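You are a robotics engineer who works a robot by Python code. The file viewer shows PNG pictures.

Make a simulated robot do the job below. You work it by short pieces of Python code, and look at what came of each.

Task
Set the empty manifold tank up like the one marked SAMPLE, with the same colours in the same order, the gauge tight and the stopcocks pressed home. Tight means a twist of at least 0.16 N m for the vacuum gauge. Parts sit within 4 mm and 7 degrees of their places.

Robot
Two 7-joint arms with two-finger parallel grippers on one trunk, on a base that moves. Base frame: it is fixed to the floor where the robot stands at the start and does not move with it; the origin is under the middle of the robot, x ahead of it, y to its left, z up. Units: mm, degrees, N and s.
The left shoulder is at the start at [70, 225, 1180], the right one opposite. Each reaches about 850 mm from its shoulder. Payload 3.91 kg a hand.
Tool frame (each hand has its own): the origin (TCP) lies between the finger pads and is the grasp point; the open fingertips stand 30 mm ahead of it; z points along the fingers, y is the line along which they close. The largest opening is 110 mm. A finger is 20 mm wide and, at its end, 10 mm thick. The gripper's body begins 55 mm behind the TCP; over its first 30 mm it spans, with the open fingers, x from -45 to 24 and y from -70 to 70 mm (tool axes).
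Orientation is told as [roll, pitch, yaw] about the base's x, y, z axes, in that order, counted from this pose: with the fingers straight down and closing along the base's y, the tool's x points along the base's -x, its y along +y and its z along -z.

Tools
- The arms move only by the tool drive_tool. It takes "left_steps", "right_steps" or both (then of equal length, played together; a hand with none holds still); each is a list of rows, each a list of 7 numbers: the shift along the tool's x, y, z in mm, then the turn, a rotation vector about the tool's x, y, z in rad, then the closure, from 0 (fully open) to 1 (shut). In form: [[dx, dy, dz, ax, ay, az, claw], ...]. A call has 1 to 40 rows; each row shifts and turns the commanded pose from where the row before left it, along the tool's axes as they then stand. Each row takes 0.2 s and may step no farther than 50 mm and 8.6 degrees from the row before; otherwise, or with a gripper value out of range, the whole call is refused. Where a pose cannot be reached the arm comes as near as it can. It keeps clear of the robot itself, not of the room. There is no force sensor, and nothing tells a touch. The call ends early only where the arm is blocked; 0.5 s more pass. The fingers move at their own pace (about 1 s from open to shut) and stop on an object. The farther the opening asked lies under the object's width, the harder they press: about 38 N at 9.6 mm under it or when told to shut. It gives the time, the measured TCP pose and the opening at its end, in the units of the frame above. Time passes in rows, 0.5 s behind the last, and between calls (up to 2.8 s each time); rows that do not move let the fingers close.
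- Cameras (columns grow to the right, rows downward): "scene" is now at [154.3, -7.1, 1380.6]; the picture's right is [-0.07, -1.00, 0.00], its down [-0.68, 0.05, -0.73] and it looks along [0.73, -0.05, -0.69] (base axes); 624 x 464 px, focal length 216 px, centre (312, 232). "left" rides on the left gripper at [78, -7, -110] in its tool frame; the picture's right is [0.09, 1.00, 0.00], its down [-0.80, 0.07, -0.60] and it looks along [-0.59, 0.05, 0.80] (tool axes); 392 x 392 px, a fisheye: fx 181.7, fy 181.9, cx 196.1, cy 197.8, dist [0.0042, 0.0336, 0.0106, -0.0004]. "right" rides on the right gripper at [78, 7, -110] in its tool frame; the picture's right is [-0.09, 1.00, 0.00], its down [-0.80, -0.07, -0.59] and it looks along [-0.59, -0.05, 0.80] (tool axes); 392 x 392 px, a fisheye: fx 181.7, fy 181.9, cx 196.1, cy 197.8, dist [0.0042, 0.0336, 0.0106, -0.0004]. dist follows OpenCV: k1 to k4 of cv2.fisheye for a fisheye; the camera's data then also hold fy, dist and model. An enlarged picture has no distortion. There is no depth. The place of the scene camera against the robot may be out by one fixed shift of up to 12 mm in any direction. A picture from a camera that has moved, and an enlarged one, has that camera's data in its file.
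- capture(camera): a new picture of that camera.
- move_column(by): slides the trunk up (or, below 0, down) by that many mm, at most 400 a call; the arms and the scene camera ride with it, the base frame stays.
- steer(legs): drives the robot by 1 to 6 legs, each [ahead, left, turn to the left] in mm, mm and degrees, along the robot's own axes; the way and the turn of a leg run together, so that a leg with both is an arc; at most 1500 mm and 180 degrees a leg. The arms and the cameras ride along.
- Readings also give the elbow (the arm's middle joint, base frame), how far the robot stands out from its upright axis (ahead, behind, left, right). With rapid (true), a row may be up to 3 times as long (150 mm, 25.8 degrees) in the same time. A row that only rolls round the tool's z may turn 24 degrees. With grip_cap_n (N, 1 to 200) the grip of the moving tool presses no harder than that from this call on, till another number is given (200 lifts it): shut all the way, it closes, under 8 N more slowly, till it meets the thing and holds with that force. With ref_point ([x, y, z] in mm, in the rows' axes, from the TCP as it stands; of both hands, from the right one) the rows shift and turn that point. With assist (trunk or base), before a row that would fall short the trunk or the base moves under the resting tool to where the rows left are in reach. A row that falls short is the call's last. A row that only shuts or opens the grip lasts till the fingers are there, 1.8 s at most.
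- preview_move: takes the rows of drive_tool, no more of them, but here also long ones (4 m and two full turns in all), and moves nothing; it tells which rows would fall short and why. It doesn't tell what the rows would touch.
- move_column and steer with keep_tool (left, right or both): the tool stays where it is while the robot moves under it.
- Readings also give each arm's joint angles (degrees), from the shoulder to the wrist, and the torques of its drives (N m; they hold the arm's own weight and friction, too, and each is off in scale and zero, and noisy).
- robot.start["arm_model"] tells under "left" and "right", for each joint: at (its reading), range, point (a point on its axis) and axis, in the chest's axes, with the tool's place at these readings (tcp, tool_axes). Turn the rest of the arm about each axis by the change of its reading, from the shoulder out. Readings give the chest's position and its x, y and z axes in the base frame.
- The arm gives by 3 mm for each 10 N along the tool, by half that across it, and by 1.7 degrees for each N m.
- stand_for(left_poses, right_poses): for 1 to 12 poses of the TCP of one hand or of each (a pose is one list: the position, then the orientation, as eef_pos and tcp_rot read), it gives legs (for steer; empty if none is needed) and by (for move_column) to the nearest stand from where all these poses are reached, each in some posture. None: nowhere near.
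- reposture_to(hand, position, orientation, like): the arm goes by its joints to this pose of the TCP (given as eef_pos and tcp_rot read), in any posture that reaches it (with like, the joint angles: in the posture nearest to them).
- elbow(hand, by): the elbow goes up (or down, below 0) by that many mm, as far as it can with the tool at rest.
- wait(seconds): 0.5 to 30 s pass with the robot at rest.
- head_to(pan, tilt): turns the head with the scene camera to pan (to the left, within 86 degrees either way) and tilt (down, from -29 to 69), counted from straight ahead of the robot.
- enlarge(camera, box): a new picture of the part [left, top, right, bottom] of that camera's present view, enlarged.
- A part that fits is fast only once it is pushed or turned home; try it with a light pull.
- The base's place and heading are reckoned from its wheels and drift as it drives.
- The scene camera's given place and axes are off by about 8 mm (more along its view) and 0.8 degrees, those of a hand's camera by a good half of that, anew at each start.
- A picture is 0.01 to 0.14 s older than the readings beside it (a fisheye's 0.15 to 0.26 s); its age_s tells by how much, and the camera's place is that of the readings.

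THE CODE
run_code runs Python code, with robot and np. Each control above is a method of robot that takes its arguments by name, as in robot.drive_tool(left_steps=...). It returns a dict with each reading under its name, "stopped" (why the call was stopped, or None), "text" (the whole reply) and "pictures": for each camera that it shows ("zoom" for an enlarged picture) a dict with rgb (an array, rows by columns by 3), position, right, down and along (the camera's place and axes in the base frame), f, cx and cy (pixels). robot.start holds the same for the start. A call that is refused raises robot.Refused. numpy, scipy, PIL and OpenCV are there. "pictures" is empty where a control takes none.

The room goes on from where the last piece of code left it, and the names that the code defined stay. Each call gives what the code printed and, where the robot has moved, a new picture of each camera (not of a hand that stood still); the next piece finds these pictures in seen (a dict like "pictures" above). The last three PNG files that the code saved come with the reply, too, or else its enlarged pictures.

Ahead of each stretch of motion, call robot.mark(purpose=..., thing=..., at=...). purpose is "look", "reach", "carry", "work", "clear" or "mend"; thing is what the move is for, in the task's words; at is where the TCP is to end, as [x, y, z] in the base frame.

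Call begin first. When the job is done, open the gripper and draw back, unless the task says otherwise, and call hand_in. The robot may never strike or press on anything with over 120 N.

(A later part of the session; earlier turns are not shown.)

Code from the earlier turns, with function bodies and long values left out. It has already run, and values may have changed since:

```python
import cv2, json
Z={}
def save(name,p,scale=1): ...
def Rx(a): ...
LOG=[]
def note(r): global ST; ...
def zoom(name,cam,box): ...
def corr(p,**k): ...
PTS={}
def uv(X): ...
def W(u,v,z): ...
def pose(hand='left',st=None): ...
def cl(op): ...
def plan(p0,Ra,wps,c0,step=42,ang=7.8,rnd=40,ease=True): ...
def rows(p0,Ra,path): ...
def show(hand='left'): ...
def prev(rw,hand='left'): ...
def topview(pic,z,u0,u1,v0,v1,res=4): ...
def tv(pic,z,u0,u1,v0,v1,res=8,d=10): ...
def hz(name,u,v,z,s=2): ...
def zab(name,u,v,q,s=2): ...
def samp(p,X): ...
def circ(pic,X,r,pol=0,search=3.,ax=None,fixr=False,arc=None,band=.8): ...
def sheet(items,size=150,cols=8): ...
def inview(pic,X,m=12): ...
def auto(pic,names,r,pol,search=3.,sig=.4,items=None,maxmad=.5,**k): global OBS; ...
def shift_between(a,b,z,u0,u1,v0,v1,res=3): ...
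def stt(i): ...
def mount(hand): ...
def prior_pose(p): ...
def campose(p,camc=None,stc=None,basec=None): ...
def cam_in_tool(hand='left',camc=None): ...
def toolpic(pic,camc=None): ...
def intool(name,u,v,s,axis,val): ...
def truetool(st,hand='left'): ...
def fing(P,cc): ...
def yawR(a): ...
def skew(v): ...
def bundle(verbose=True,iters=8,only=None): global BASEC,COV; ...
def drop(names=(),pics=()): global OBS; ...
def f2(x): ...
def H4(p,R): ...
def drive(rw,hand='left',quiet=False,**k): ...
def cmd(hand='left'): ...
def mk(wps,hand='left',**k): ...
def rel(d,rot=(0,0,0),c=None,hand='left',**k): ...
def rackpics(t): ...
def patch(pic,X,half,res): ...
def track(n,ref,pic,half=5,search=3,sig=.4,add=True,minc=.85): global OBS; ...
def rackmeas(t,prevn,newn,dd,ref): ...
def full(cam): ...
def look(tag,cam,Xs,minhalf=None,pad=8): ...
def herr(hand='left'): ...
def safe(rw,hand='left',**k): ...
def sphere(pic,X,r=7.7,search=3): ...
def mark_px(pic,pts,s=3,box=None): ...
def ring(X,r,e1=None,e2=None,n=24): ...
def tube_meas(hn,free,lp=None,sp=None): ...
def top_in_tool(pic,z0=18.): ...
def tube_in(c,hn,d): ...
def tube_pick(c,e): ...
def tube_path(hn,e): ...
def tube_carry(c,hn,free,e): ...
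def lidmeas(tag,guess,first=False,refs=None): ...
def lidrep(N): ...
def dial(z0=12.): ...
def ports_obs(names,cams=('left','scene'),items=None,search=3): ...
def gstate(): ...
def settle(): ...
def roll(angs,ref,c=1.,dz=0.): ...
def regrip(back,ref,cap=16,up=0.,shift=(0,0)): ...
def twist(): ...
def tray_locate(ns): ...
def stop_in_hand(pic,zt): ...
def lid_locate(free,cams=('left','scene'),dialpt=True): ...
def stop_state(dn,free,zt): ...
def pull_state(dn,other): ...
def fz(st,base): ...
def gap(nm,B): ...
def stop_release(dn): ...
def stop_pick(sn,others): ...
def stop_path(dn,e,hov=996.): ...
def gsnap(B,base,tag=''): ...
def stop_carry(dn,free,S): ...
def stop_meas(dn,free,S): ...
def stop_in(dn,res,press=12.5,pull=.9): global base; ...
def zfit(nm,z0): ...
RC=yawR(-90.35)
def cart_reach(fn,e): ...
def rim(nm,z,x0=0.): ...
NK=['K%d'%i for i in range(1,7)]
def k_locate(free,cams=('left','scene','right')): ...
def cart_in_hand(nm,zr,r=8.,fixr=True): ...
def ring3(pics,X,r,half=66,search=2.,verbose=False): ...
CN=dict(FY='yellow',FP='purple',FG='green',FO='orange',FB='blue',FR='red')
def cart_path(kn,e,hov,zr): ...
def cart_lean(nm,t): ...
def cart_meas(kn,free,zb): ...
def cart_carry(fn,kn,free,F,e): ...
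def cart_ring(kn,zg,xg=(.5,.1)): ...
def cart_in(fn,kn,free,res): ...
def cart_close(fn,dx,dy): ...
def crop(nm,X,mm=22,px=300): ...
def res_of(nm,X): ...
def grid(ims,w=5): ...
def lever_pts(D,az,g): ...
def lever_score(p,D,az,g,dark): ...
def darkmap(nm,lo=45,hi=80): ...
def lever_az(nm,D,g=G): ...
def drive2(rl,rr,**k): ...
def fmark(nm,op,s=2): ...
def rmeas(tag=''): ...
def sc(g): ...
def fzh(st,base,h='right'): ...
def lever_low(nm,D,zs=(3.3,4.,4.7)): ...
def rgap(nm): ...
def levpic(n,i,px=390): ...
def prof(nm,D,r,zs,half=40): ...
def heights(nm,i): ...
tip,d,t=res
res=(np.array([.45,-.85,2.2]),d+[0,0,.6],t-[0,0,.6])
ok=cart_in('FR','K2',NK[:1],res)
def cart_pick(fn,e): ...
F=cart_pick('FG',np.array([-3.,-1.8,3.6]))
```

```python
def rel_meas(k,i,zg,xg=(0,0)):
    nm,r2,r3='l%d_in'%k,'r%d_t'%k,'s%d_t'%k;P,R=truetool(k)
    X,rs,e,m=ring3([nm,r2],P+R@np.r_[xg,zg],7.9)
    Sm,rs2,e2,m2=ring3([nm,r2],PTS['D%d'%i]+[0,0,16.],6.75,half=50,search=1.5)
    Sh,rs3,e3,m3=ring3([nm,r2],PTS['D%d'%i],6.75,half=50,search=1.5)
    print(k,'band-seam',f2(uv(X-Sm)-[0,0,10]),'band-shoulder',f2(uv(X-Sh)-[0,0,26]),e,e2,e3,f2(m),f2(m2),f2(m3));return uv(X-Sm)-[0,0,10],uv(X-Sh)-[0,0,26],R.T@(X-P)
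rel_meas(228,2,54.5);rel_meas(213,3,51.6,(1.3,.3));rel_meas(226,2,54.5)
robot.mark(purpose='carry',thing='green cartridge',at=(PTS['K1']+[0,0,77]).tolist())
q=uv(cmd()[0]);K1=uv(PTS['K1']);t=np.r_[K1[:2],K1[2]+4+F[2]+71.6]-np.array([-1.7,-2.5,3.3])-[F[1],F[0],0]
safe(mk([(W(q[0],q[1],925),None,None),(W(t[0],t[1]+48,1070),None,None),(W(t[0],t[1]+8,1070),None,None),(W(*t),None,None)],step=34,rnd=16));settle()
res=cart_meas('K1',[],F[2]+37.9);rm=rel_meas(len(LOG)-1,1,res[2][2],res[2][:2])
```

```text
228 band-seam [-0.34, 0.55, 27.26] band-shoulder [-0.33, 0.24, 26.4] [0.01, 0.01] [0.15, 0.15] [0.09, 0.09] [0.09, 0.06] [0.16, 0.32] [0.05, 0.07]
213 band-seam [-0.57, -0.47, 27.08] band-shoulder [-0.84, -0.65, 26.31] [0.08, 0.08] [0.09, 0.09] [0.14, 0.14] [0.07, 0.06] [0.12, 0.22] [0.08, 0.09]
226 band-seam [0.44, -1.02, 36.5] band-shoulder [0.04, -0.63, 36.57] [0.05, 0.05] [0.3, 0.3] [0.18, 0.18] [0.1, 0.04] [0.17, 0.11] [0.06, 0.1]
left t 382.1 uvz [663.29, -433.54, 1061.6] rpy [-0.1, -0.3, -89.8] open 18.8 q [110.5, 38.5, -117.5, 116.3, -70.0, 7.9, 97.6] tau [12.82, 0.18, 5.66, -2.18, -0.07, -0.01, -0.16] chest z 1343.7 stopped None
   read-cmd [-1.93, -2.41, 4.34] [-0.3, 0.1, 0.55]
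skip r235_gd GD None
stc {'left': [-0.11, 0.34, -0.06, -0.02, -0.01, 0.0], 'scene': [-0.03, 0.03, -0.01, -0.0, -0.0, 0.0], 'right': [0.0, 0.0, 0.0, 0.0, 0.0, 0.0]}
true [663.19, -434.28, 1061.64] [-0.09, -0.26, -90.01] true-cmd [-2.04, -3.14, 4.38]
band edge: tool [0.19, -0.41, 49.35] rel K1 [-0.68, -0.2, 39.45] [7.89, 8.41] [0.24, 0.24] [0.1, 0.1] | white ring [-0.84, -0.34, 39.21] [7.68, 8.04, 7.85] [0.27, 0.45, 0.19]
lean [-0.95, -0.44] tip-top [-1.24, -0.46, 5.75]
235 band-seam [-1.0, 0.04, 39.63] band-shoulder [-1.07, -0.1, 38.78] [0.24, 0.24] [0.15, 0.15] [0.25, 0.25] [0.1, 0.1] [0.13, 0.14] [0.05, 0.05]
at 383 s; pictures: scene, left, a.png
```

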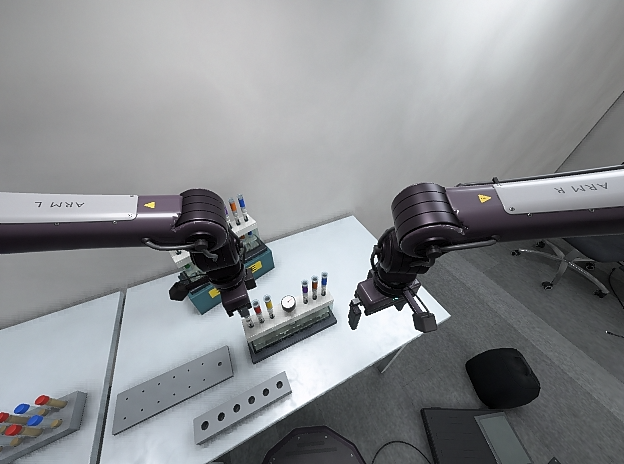

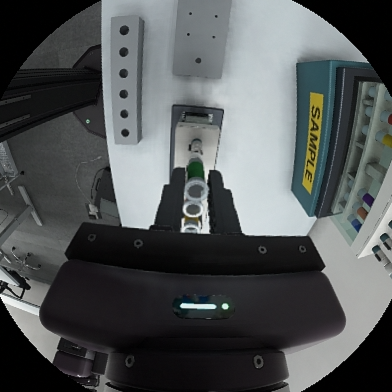

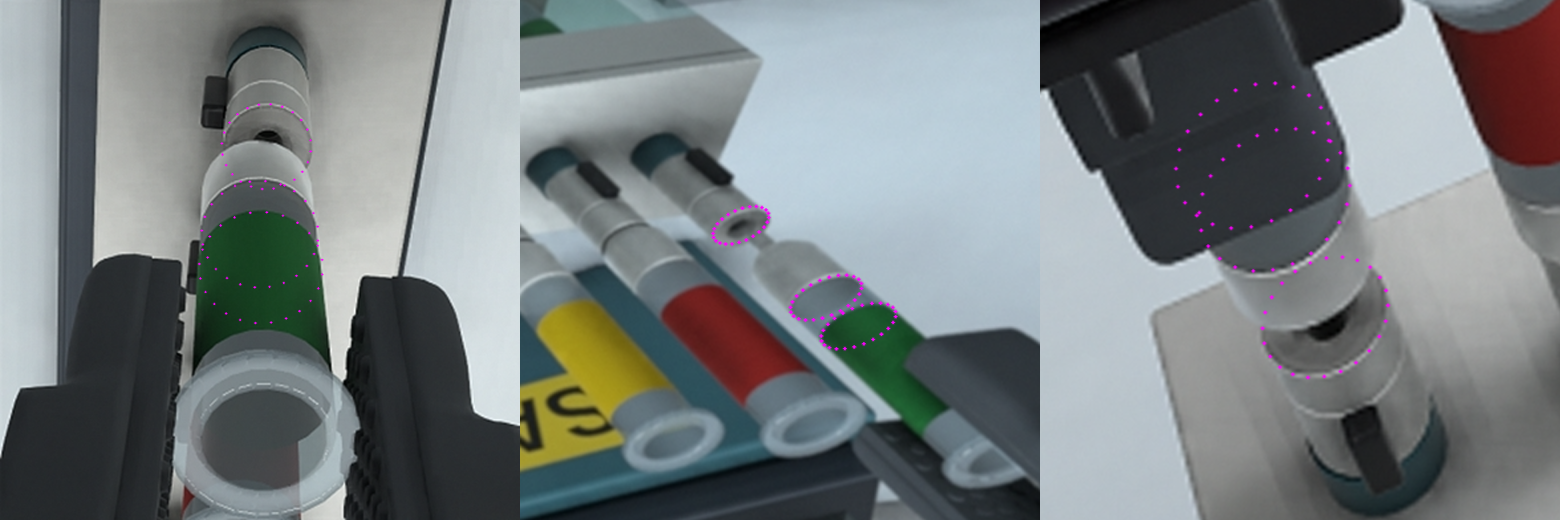

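```python
print('K-D',[(i,f2(uv(PTS['K%d'%i]-PTS['D%d'%i]))) for i in range(1,7)])
base=ST;p,R=cmd();h=38.8-26.35;tip=np.array([-1.45,-.3])
robot.mark(purpose='work',thing='green cartridge',at=(PTS['K1']+[0,0,75]).tolist())
drive(rows(p,R,[(p+W(-tip[0],-tip[1],-z),R,1.) for z in (1.,3.,6.,9.,h-.5,h+3,h+6.5,h+9,h+10.5)]),grip_cap_n=38);settle()
print(fz(ST,base),fz(LOG[-2],base));k=len(LOG)-1;zoom('l%d_in'%k,'left',[163,136,229,202]);d2,t2=cart_ring('K1',49.4,(.2,-.4));rm=rel_meas(k,1,t2[2],t2[:2])
print(heights('r%d_t'%k,1),heights('s%d_t'%k,1),heights('l%d_in'%k,1),heights('l235_in',1),heights('l226_in',2))
```

```text
K-D [(1, [0.06, -0.26, 25.75]), (2, [-0.18, 0.03, 25.99]), (3, [-0.16, 0.01, 26.27]), (4, [-0.01, 0.02, 25.81]), (5, [-0.03, 0.04, 25.83]), (6, [-0.16, -0.01, 26.01])]
left t 384.6 uvz [665.77, -436.48, 1050.1] rpy [0.2, -0.6, -89.9] open 18.4 q [108.4, 37.9, -118.1, 114.7, -68.7, 6.1, 96.6] tau [3.53, -1.39, -1.42, -1.96, 0.26, -0.12, -0.13] chest z 1344.3 stopped None
   read-cmd [-0.91, -5.65, 15.79] [-0.6, -0.2, 0.45]
[0.81, -1.68, -27.43] [0.99, -1.96, -28.47]
band edge: tool [1.52, -0.82, 49.6] rel K1 [0.87, -1.26, 27.44] [7.98, 8.38] [0.05, 0.05] [0.11, 0.14] | white ring [0.61, -0.94, 27.21] [7.75, 7.51, 7.82] [0.15, 0.15, 0.3]
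237 band-seam [0.94, -0.9, 27.0] band-shoulder [0.91, -1.2, 26.05] [0.05, 0.05] [0.22, 0.22] [0.14, 0.14] [0.11, 0.14] [0.11, 0.17] [0.08, 0.12]
(-8.94, -0.21, 15.37) (-9.81, -0.17, 15.92) (-7.64, 0.01, 16.01) (-8.9, 0.0, 15.73) (-9.28, -0.62, 15.2)
at 385 s; pictures: scene, left, a.png
```

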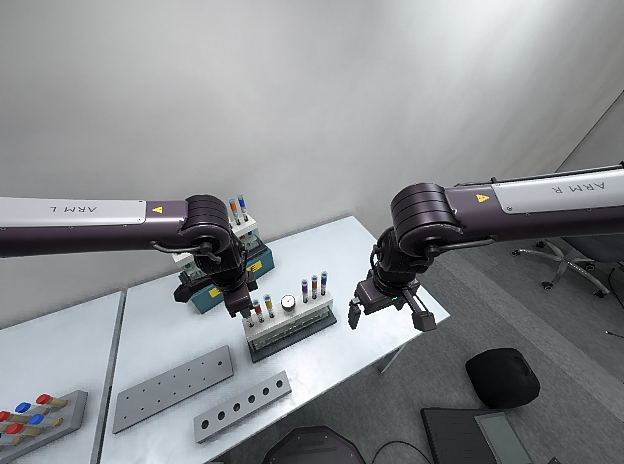

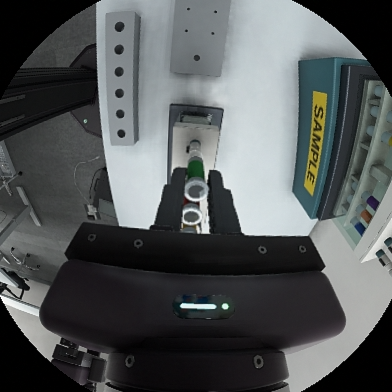

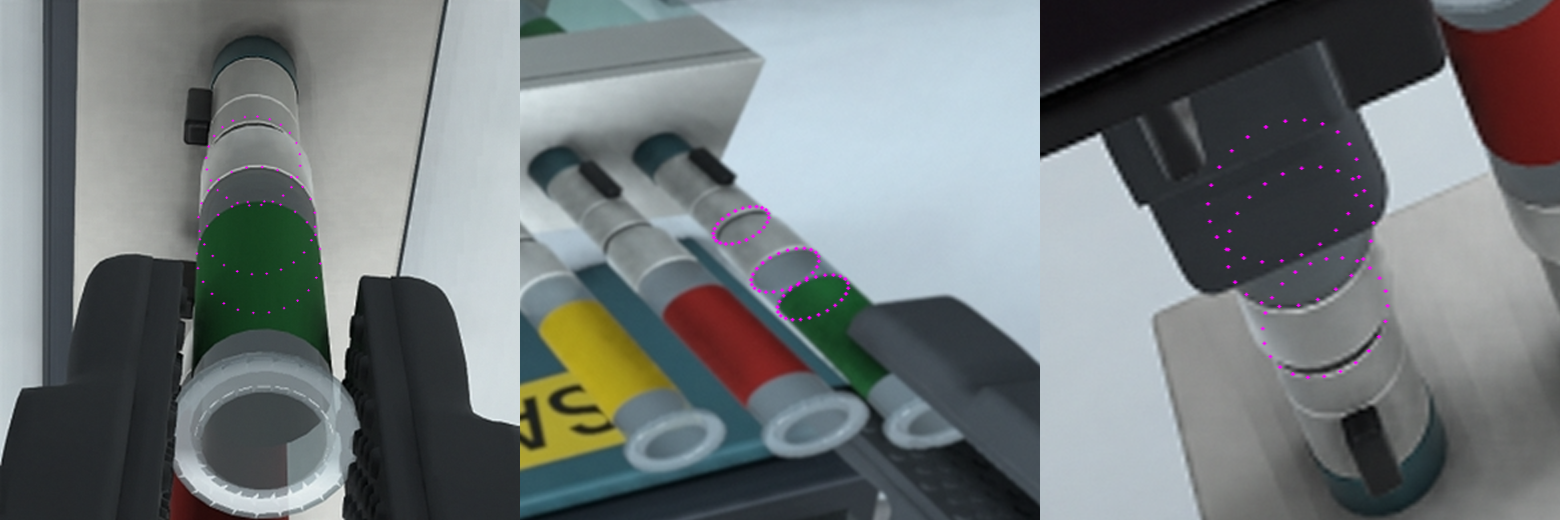

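```python
p,R=cmd()
drive(rows(p,R,[(p+W(-.7*s,.5*s,z),R,1.) for s,z in ((.4,4.2),(.8,8.2),(1,10.2),(1,10.2))]),quiet=True)
robot.mark(purpose='clear',thing='green cartridge',at=W(600,-290,1110).tolist())
drive([[0,0,0,0,0,0,cl(34)]],quiet=True)
q=uv(cmd()[0])
safe(mk([(W(q[0],q[1]+40,q[2]+12),None,cl(40)),(W(600,-290,1110),None,0.)],step=36,rnd=20));settle()
k=len(LOG)-1
fa=look('fin','scene',[W(662,-400,1045),W(662,-690,1045),W(620,-400,800),W(620,-690,800)],pad=6)
fb=look('smp','scene',[W(912,-240,1150),W(912,-560,1150),W(850,-240,900),W(850,-560,900)],pad=6)
save('a',Z[fa]['rgb'],2);save('b',Z[fb]['rgb'],2)
```

```text
left t 389.2 uvz [597.62, -291.5, 1113.6] rpy [-0.4, 0.0, -89.9] open 109.9 q [128.1, 72.4, -120.9, 143.5, -84.6, 11.2, 90.7] tau [6.09, -4.68, 3.83, -3.18, -0.09, 0.15, -0.07] chest z 1341.4 stopped None
   read-cmd [-2.38, -1.5, 3.6] [0.0, 0.4, 0.45]
at 390 s; pictures: scene, left, a.png, b.png
```

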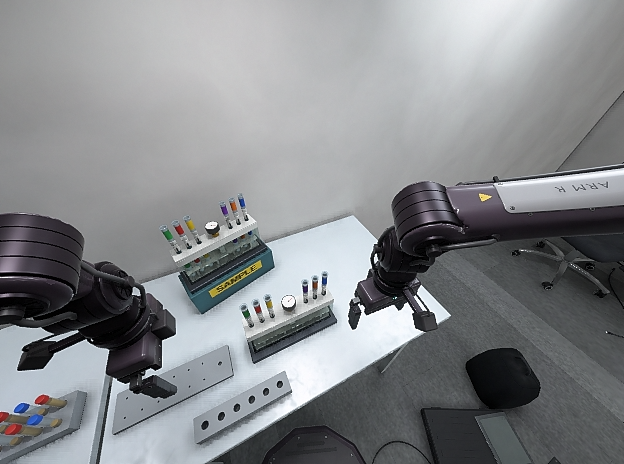

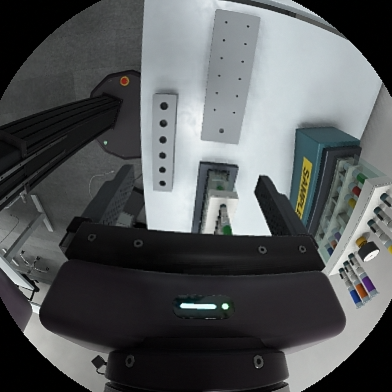

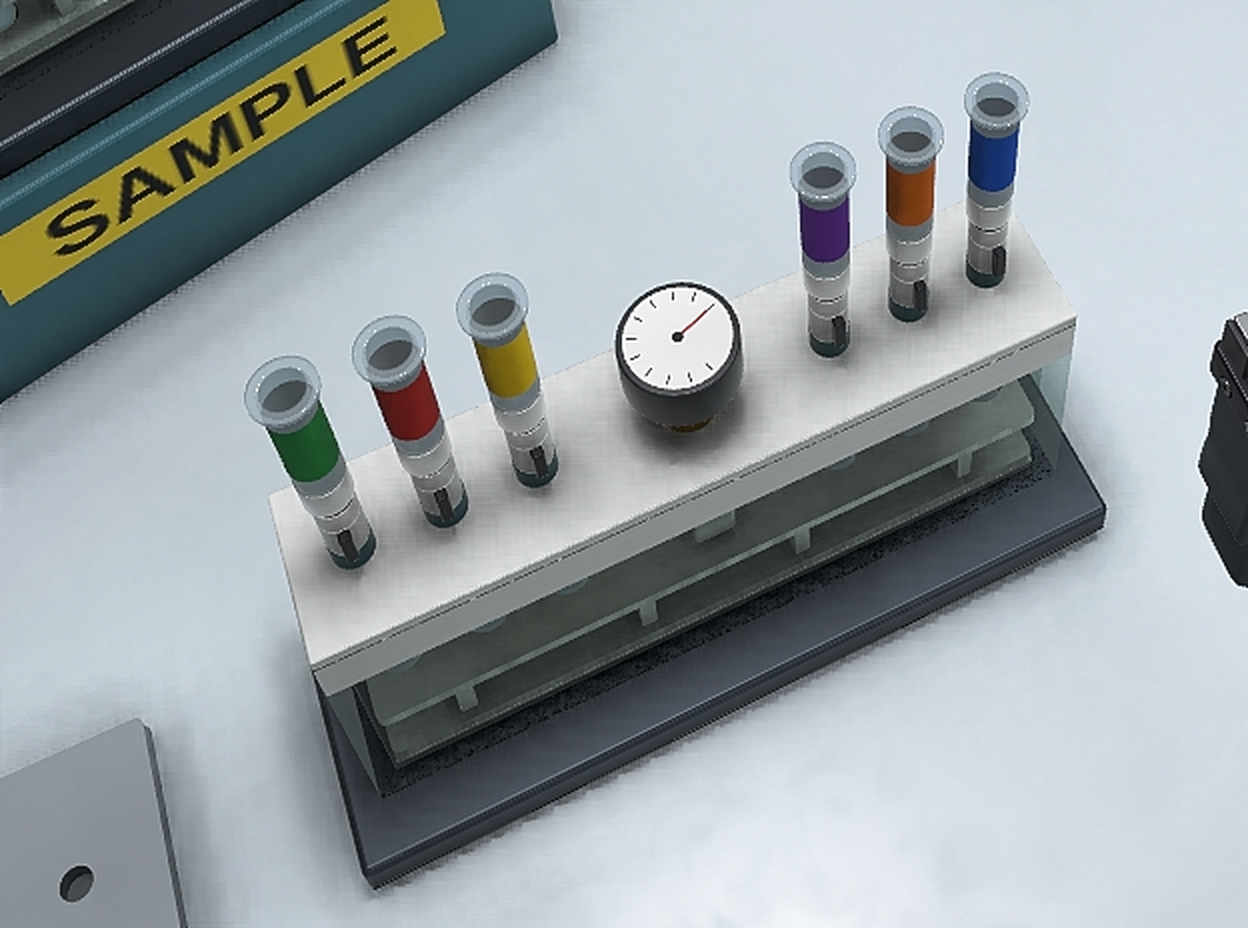

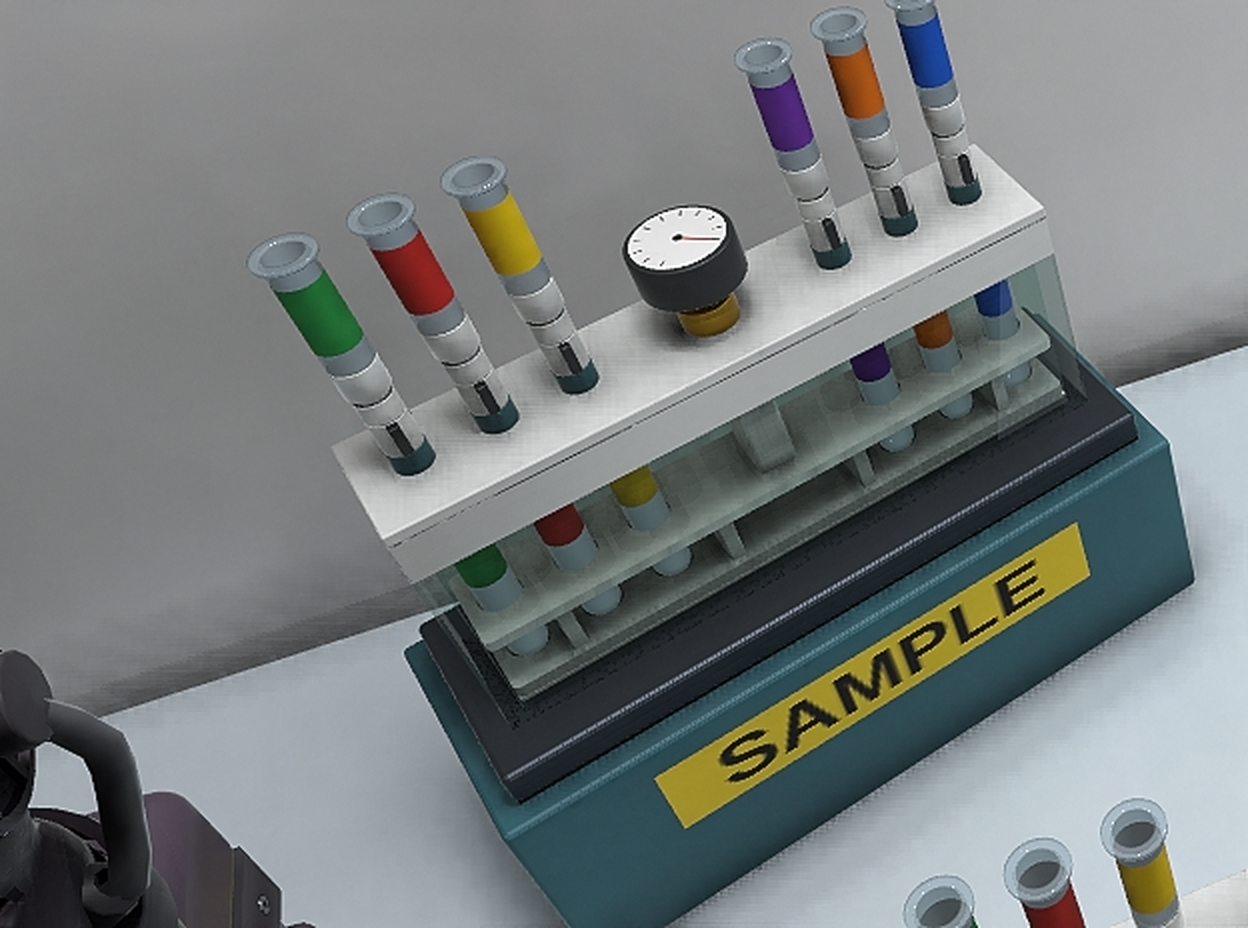

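```python
k=len(LOG)-1
b=look('lev','scene',[PTS['K1']+[0,0,65],PTS['K3']+[0,0,65],PTS['D1']-[0,0,12],PTS['D3']-[0,0,12]],pad=8)
c=look('lev2','scene',[PTS['K4']+[0,0,65],PTS['K6']+[0,0,65],PTS['D4']-[0,0,12],PTS['D6']-[0,0,12]],pad=8)
rr=look('lev','right',[PTS['K1'],PTS['K3']-[0,0,26]],pad=10)
for i in range(1,7):
    n=b if i<4 else c;D=PTS['D%d'%i]
    ft=circ(n,D-[0,0,10],7.,0,1.5,fixr=True,arc=np.arange(115,246,4.),band=.6)
    f=circ(n,D+[0,0,90.3],10.4,0,3,band=.7)
    print(i,'heights',heights(n,i),heights(rr,i) if i<4 else '','lever',round(lever_az(n,D,(10.2,3.6,2.5,14.)),1),'rim-port',f2(uv(f['X']-D)),'foot',f2(uv(ft['X']-D)))
print('gauge seen at',f2(uv(circ(fa,PTS['GD'],17.5,-1,2.5)['X']-PTS['GD'])))
for i,s in enumerate(LOG[60:80],60):
    print(i,s['time'],s['left_opening'],'q7',s['left_joint angles'][6],'tau7',s['left_joint torques'][6],round(uv(np.array(s['left_eef_pos']))[2],1))
rt=look('tubes','right',[W(662,-420,830),W(662,-670,830),W(662,-420,975),W(662,-670,975)],pad=6)
save('a',np.hstack([Z[b]['rgb'],Z[c]['rgb']]),1.25);save('b',cv2.rotate(np.ascontiguousarray(Z[rt]['rgb']),cv2.ROTATE_180),2.5)
```

```text
1 heights (-9.54, -0.52, 15.63) (-9.35, -0.17, 15.47) lever 0.7 rim-port [1.22, 0.37, 90.3] foot [0.21, 0.02, -10.0]
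2 heights (-9.53, -1.05, 15.04) (-9.26, -0.31, 15.31) lever 1.9 rim-port [0.6, 0.47, 90.3] foot [0.23, -0.01, -10.0]
3 heights (-9.51, -0.52, 15.7) (-9.12, -0.34, 15.34) lever -4.0 rim-port [1.04, 0.13, 90.3] foot [0.24, -0.02, -10.0]
4 heights (-9.55, -0.45, 15.7)  lever -0.6 rim-port [1.12, -0.25, 90.3] foot [0.22, -0.06, -10.0]
5 heights (-9.67, -0.41, 15.8)  lever -0.2 rim-port [1.18, -0.29, 90.3] foot [0.21, -0.02, -10.0]
6 heights (-9.67, -0.49, 15.84)  lever -0.3 rim-port [1.11, -0.28, 90.3] foot [0.2, -0.02, -10.0]
gauge seen at [-0.06, -0.03, 0.0]
60 142.8 39.2 q7 159.5 tau7 -0.15 990.4
61 146.2 39.2 q7 -130.7 tau7 -0.09 990.8
62 146.7 39.2 q7 -130.8 tau7 -0.09 990.9
63 147.6 48.0 q7 -130.7 tau7 -0.06 990.1
64 150.7 48.0 q7 158.0 tau7 -0.07 990.0
65 152.1 38.9 q7 157.1 tau7 -0.06 990.6
66 152.4 38.9 q7 157.1 tau7 -0.08 990.6
67 153.9 38.9 q7 73.1 tau7 -0.03 990.2
68 154.4 38.9 q7 73.3 tau7 -0.02 990.2
69 155.3 38.9 q7 40.8 tau7 -0.33 988.9
70 155.8 38.9 q7 40.8 tau7 -0.27 988.9
71 156.5 39.1 q7 36.0 tau7 -0.33 988.9
72 157.0 39.2 q7 35.9 tau7 -0.32 988.9
73 157.5 38.6 q7 35.9 tau7 -0.19 988.9
74 158.4 38.8 q7 27.1 tau7 -0.43 988.8
75 158.9 38.9 q7 26.9 tau7 -0.42 988.8
76 159.8 50.0 q7 26.5 tau7 -0.1 989.1
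77 163.5 28.8 q7 -24.7 tau7 -0.06 876.6
78 164.0 28.8 q7 -24.8 tau7 -0.09 876.6
79 165.8 12.4 q7 -26.1 tau7 -0.07 850.7
at 390 s; pictures: a.png, b.png
```

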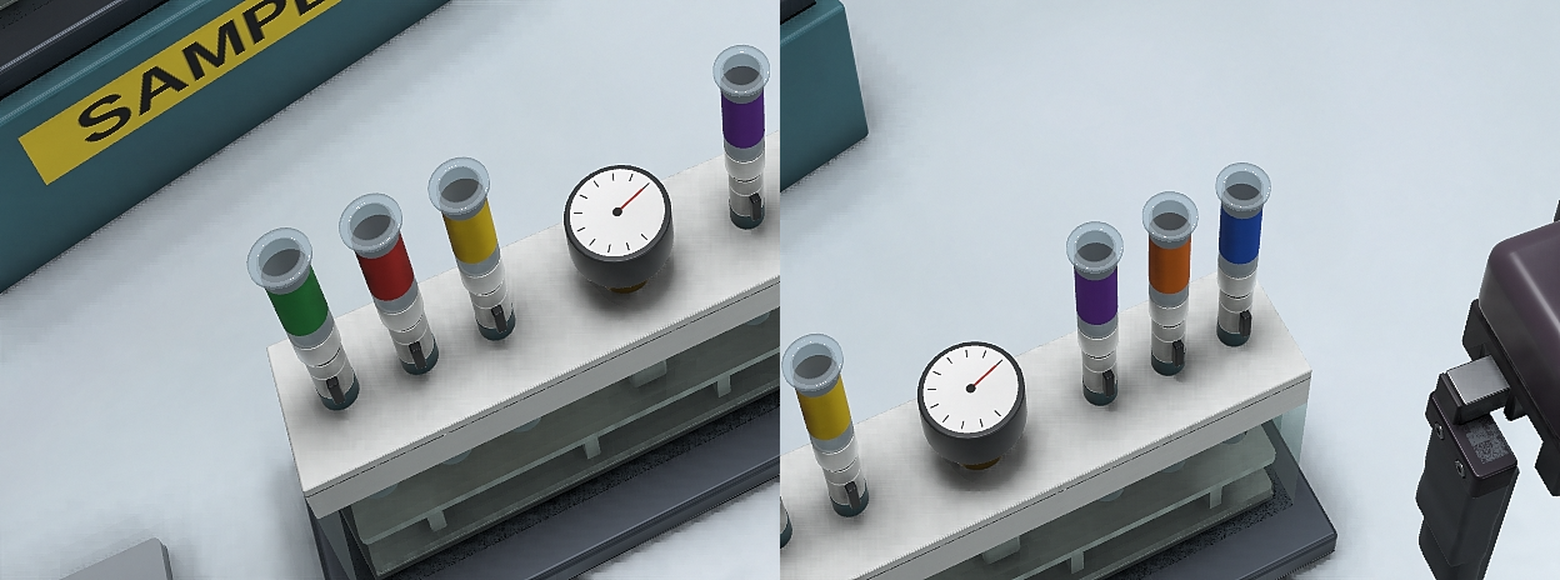

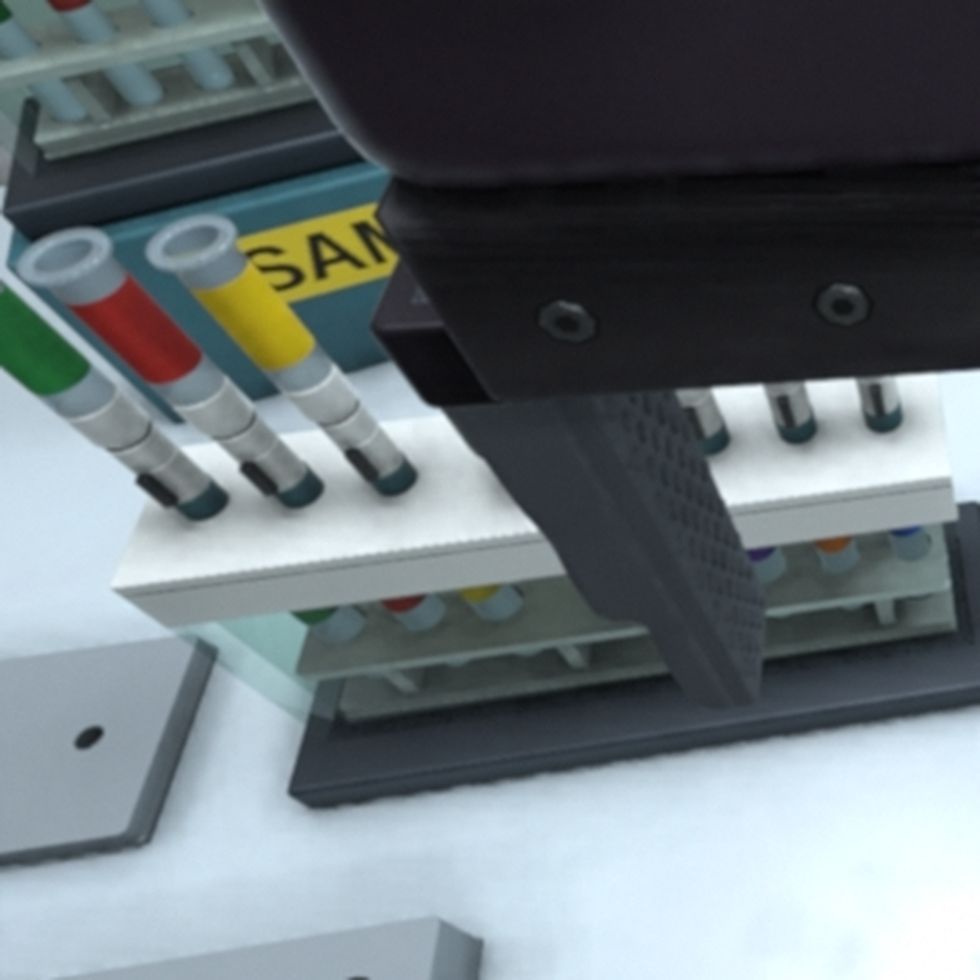

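Request:
hand_in()

```text
Handed in.
```

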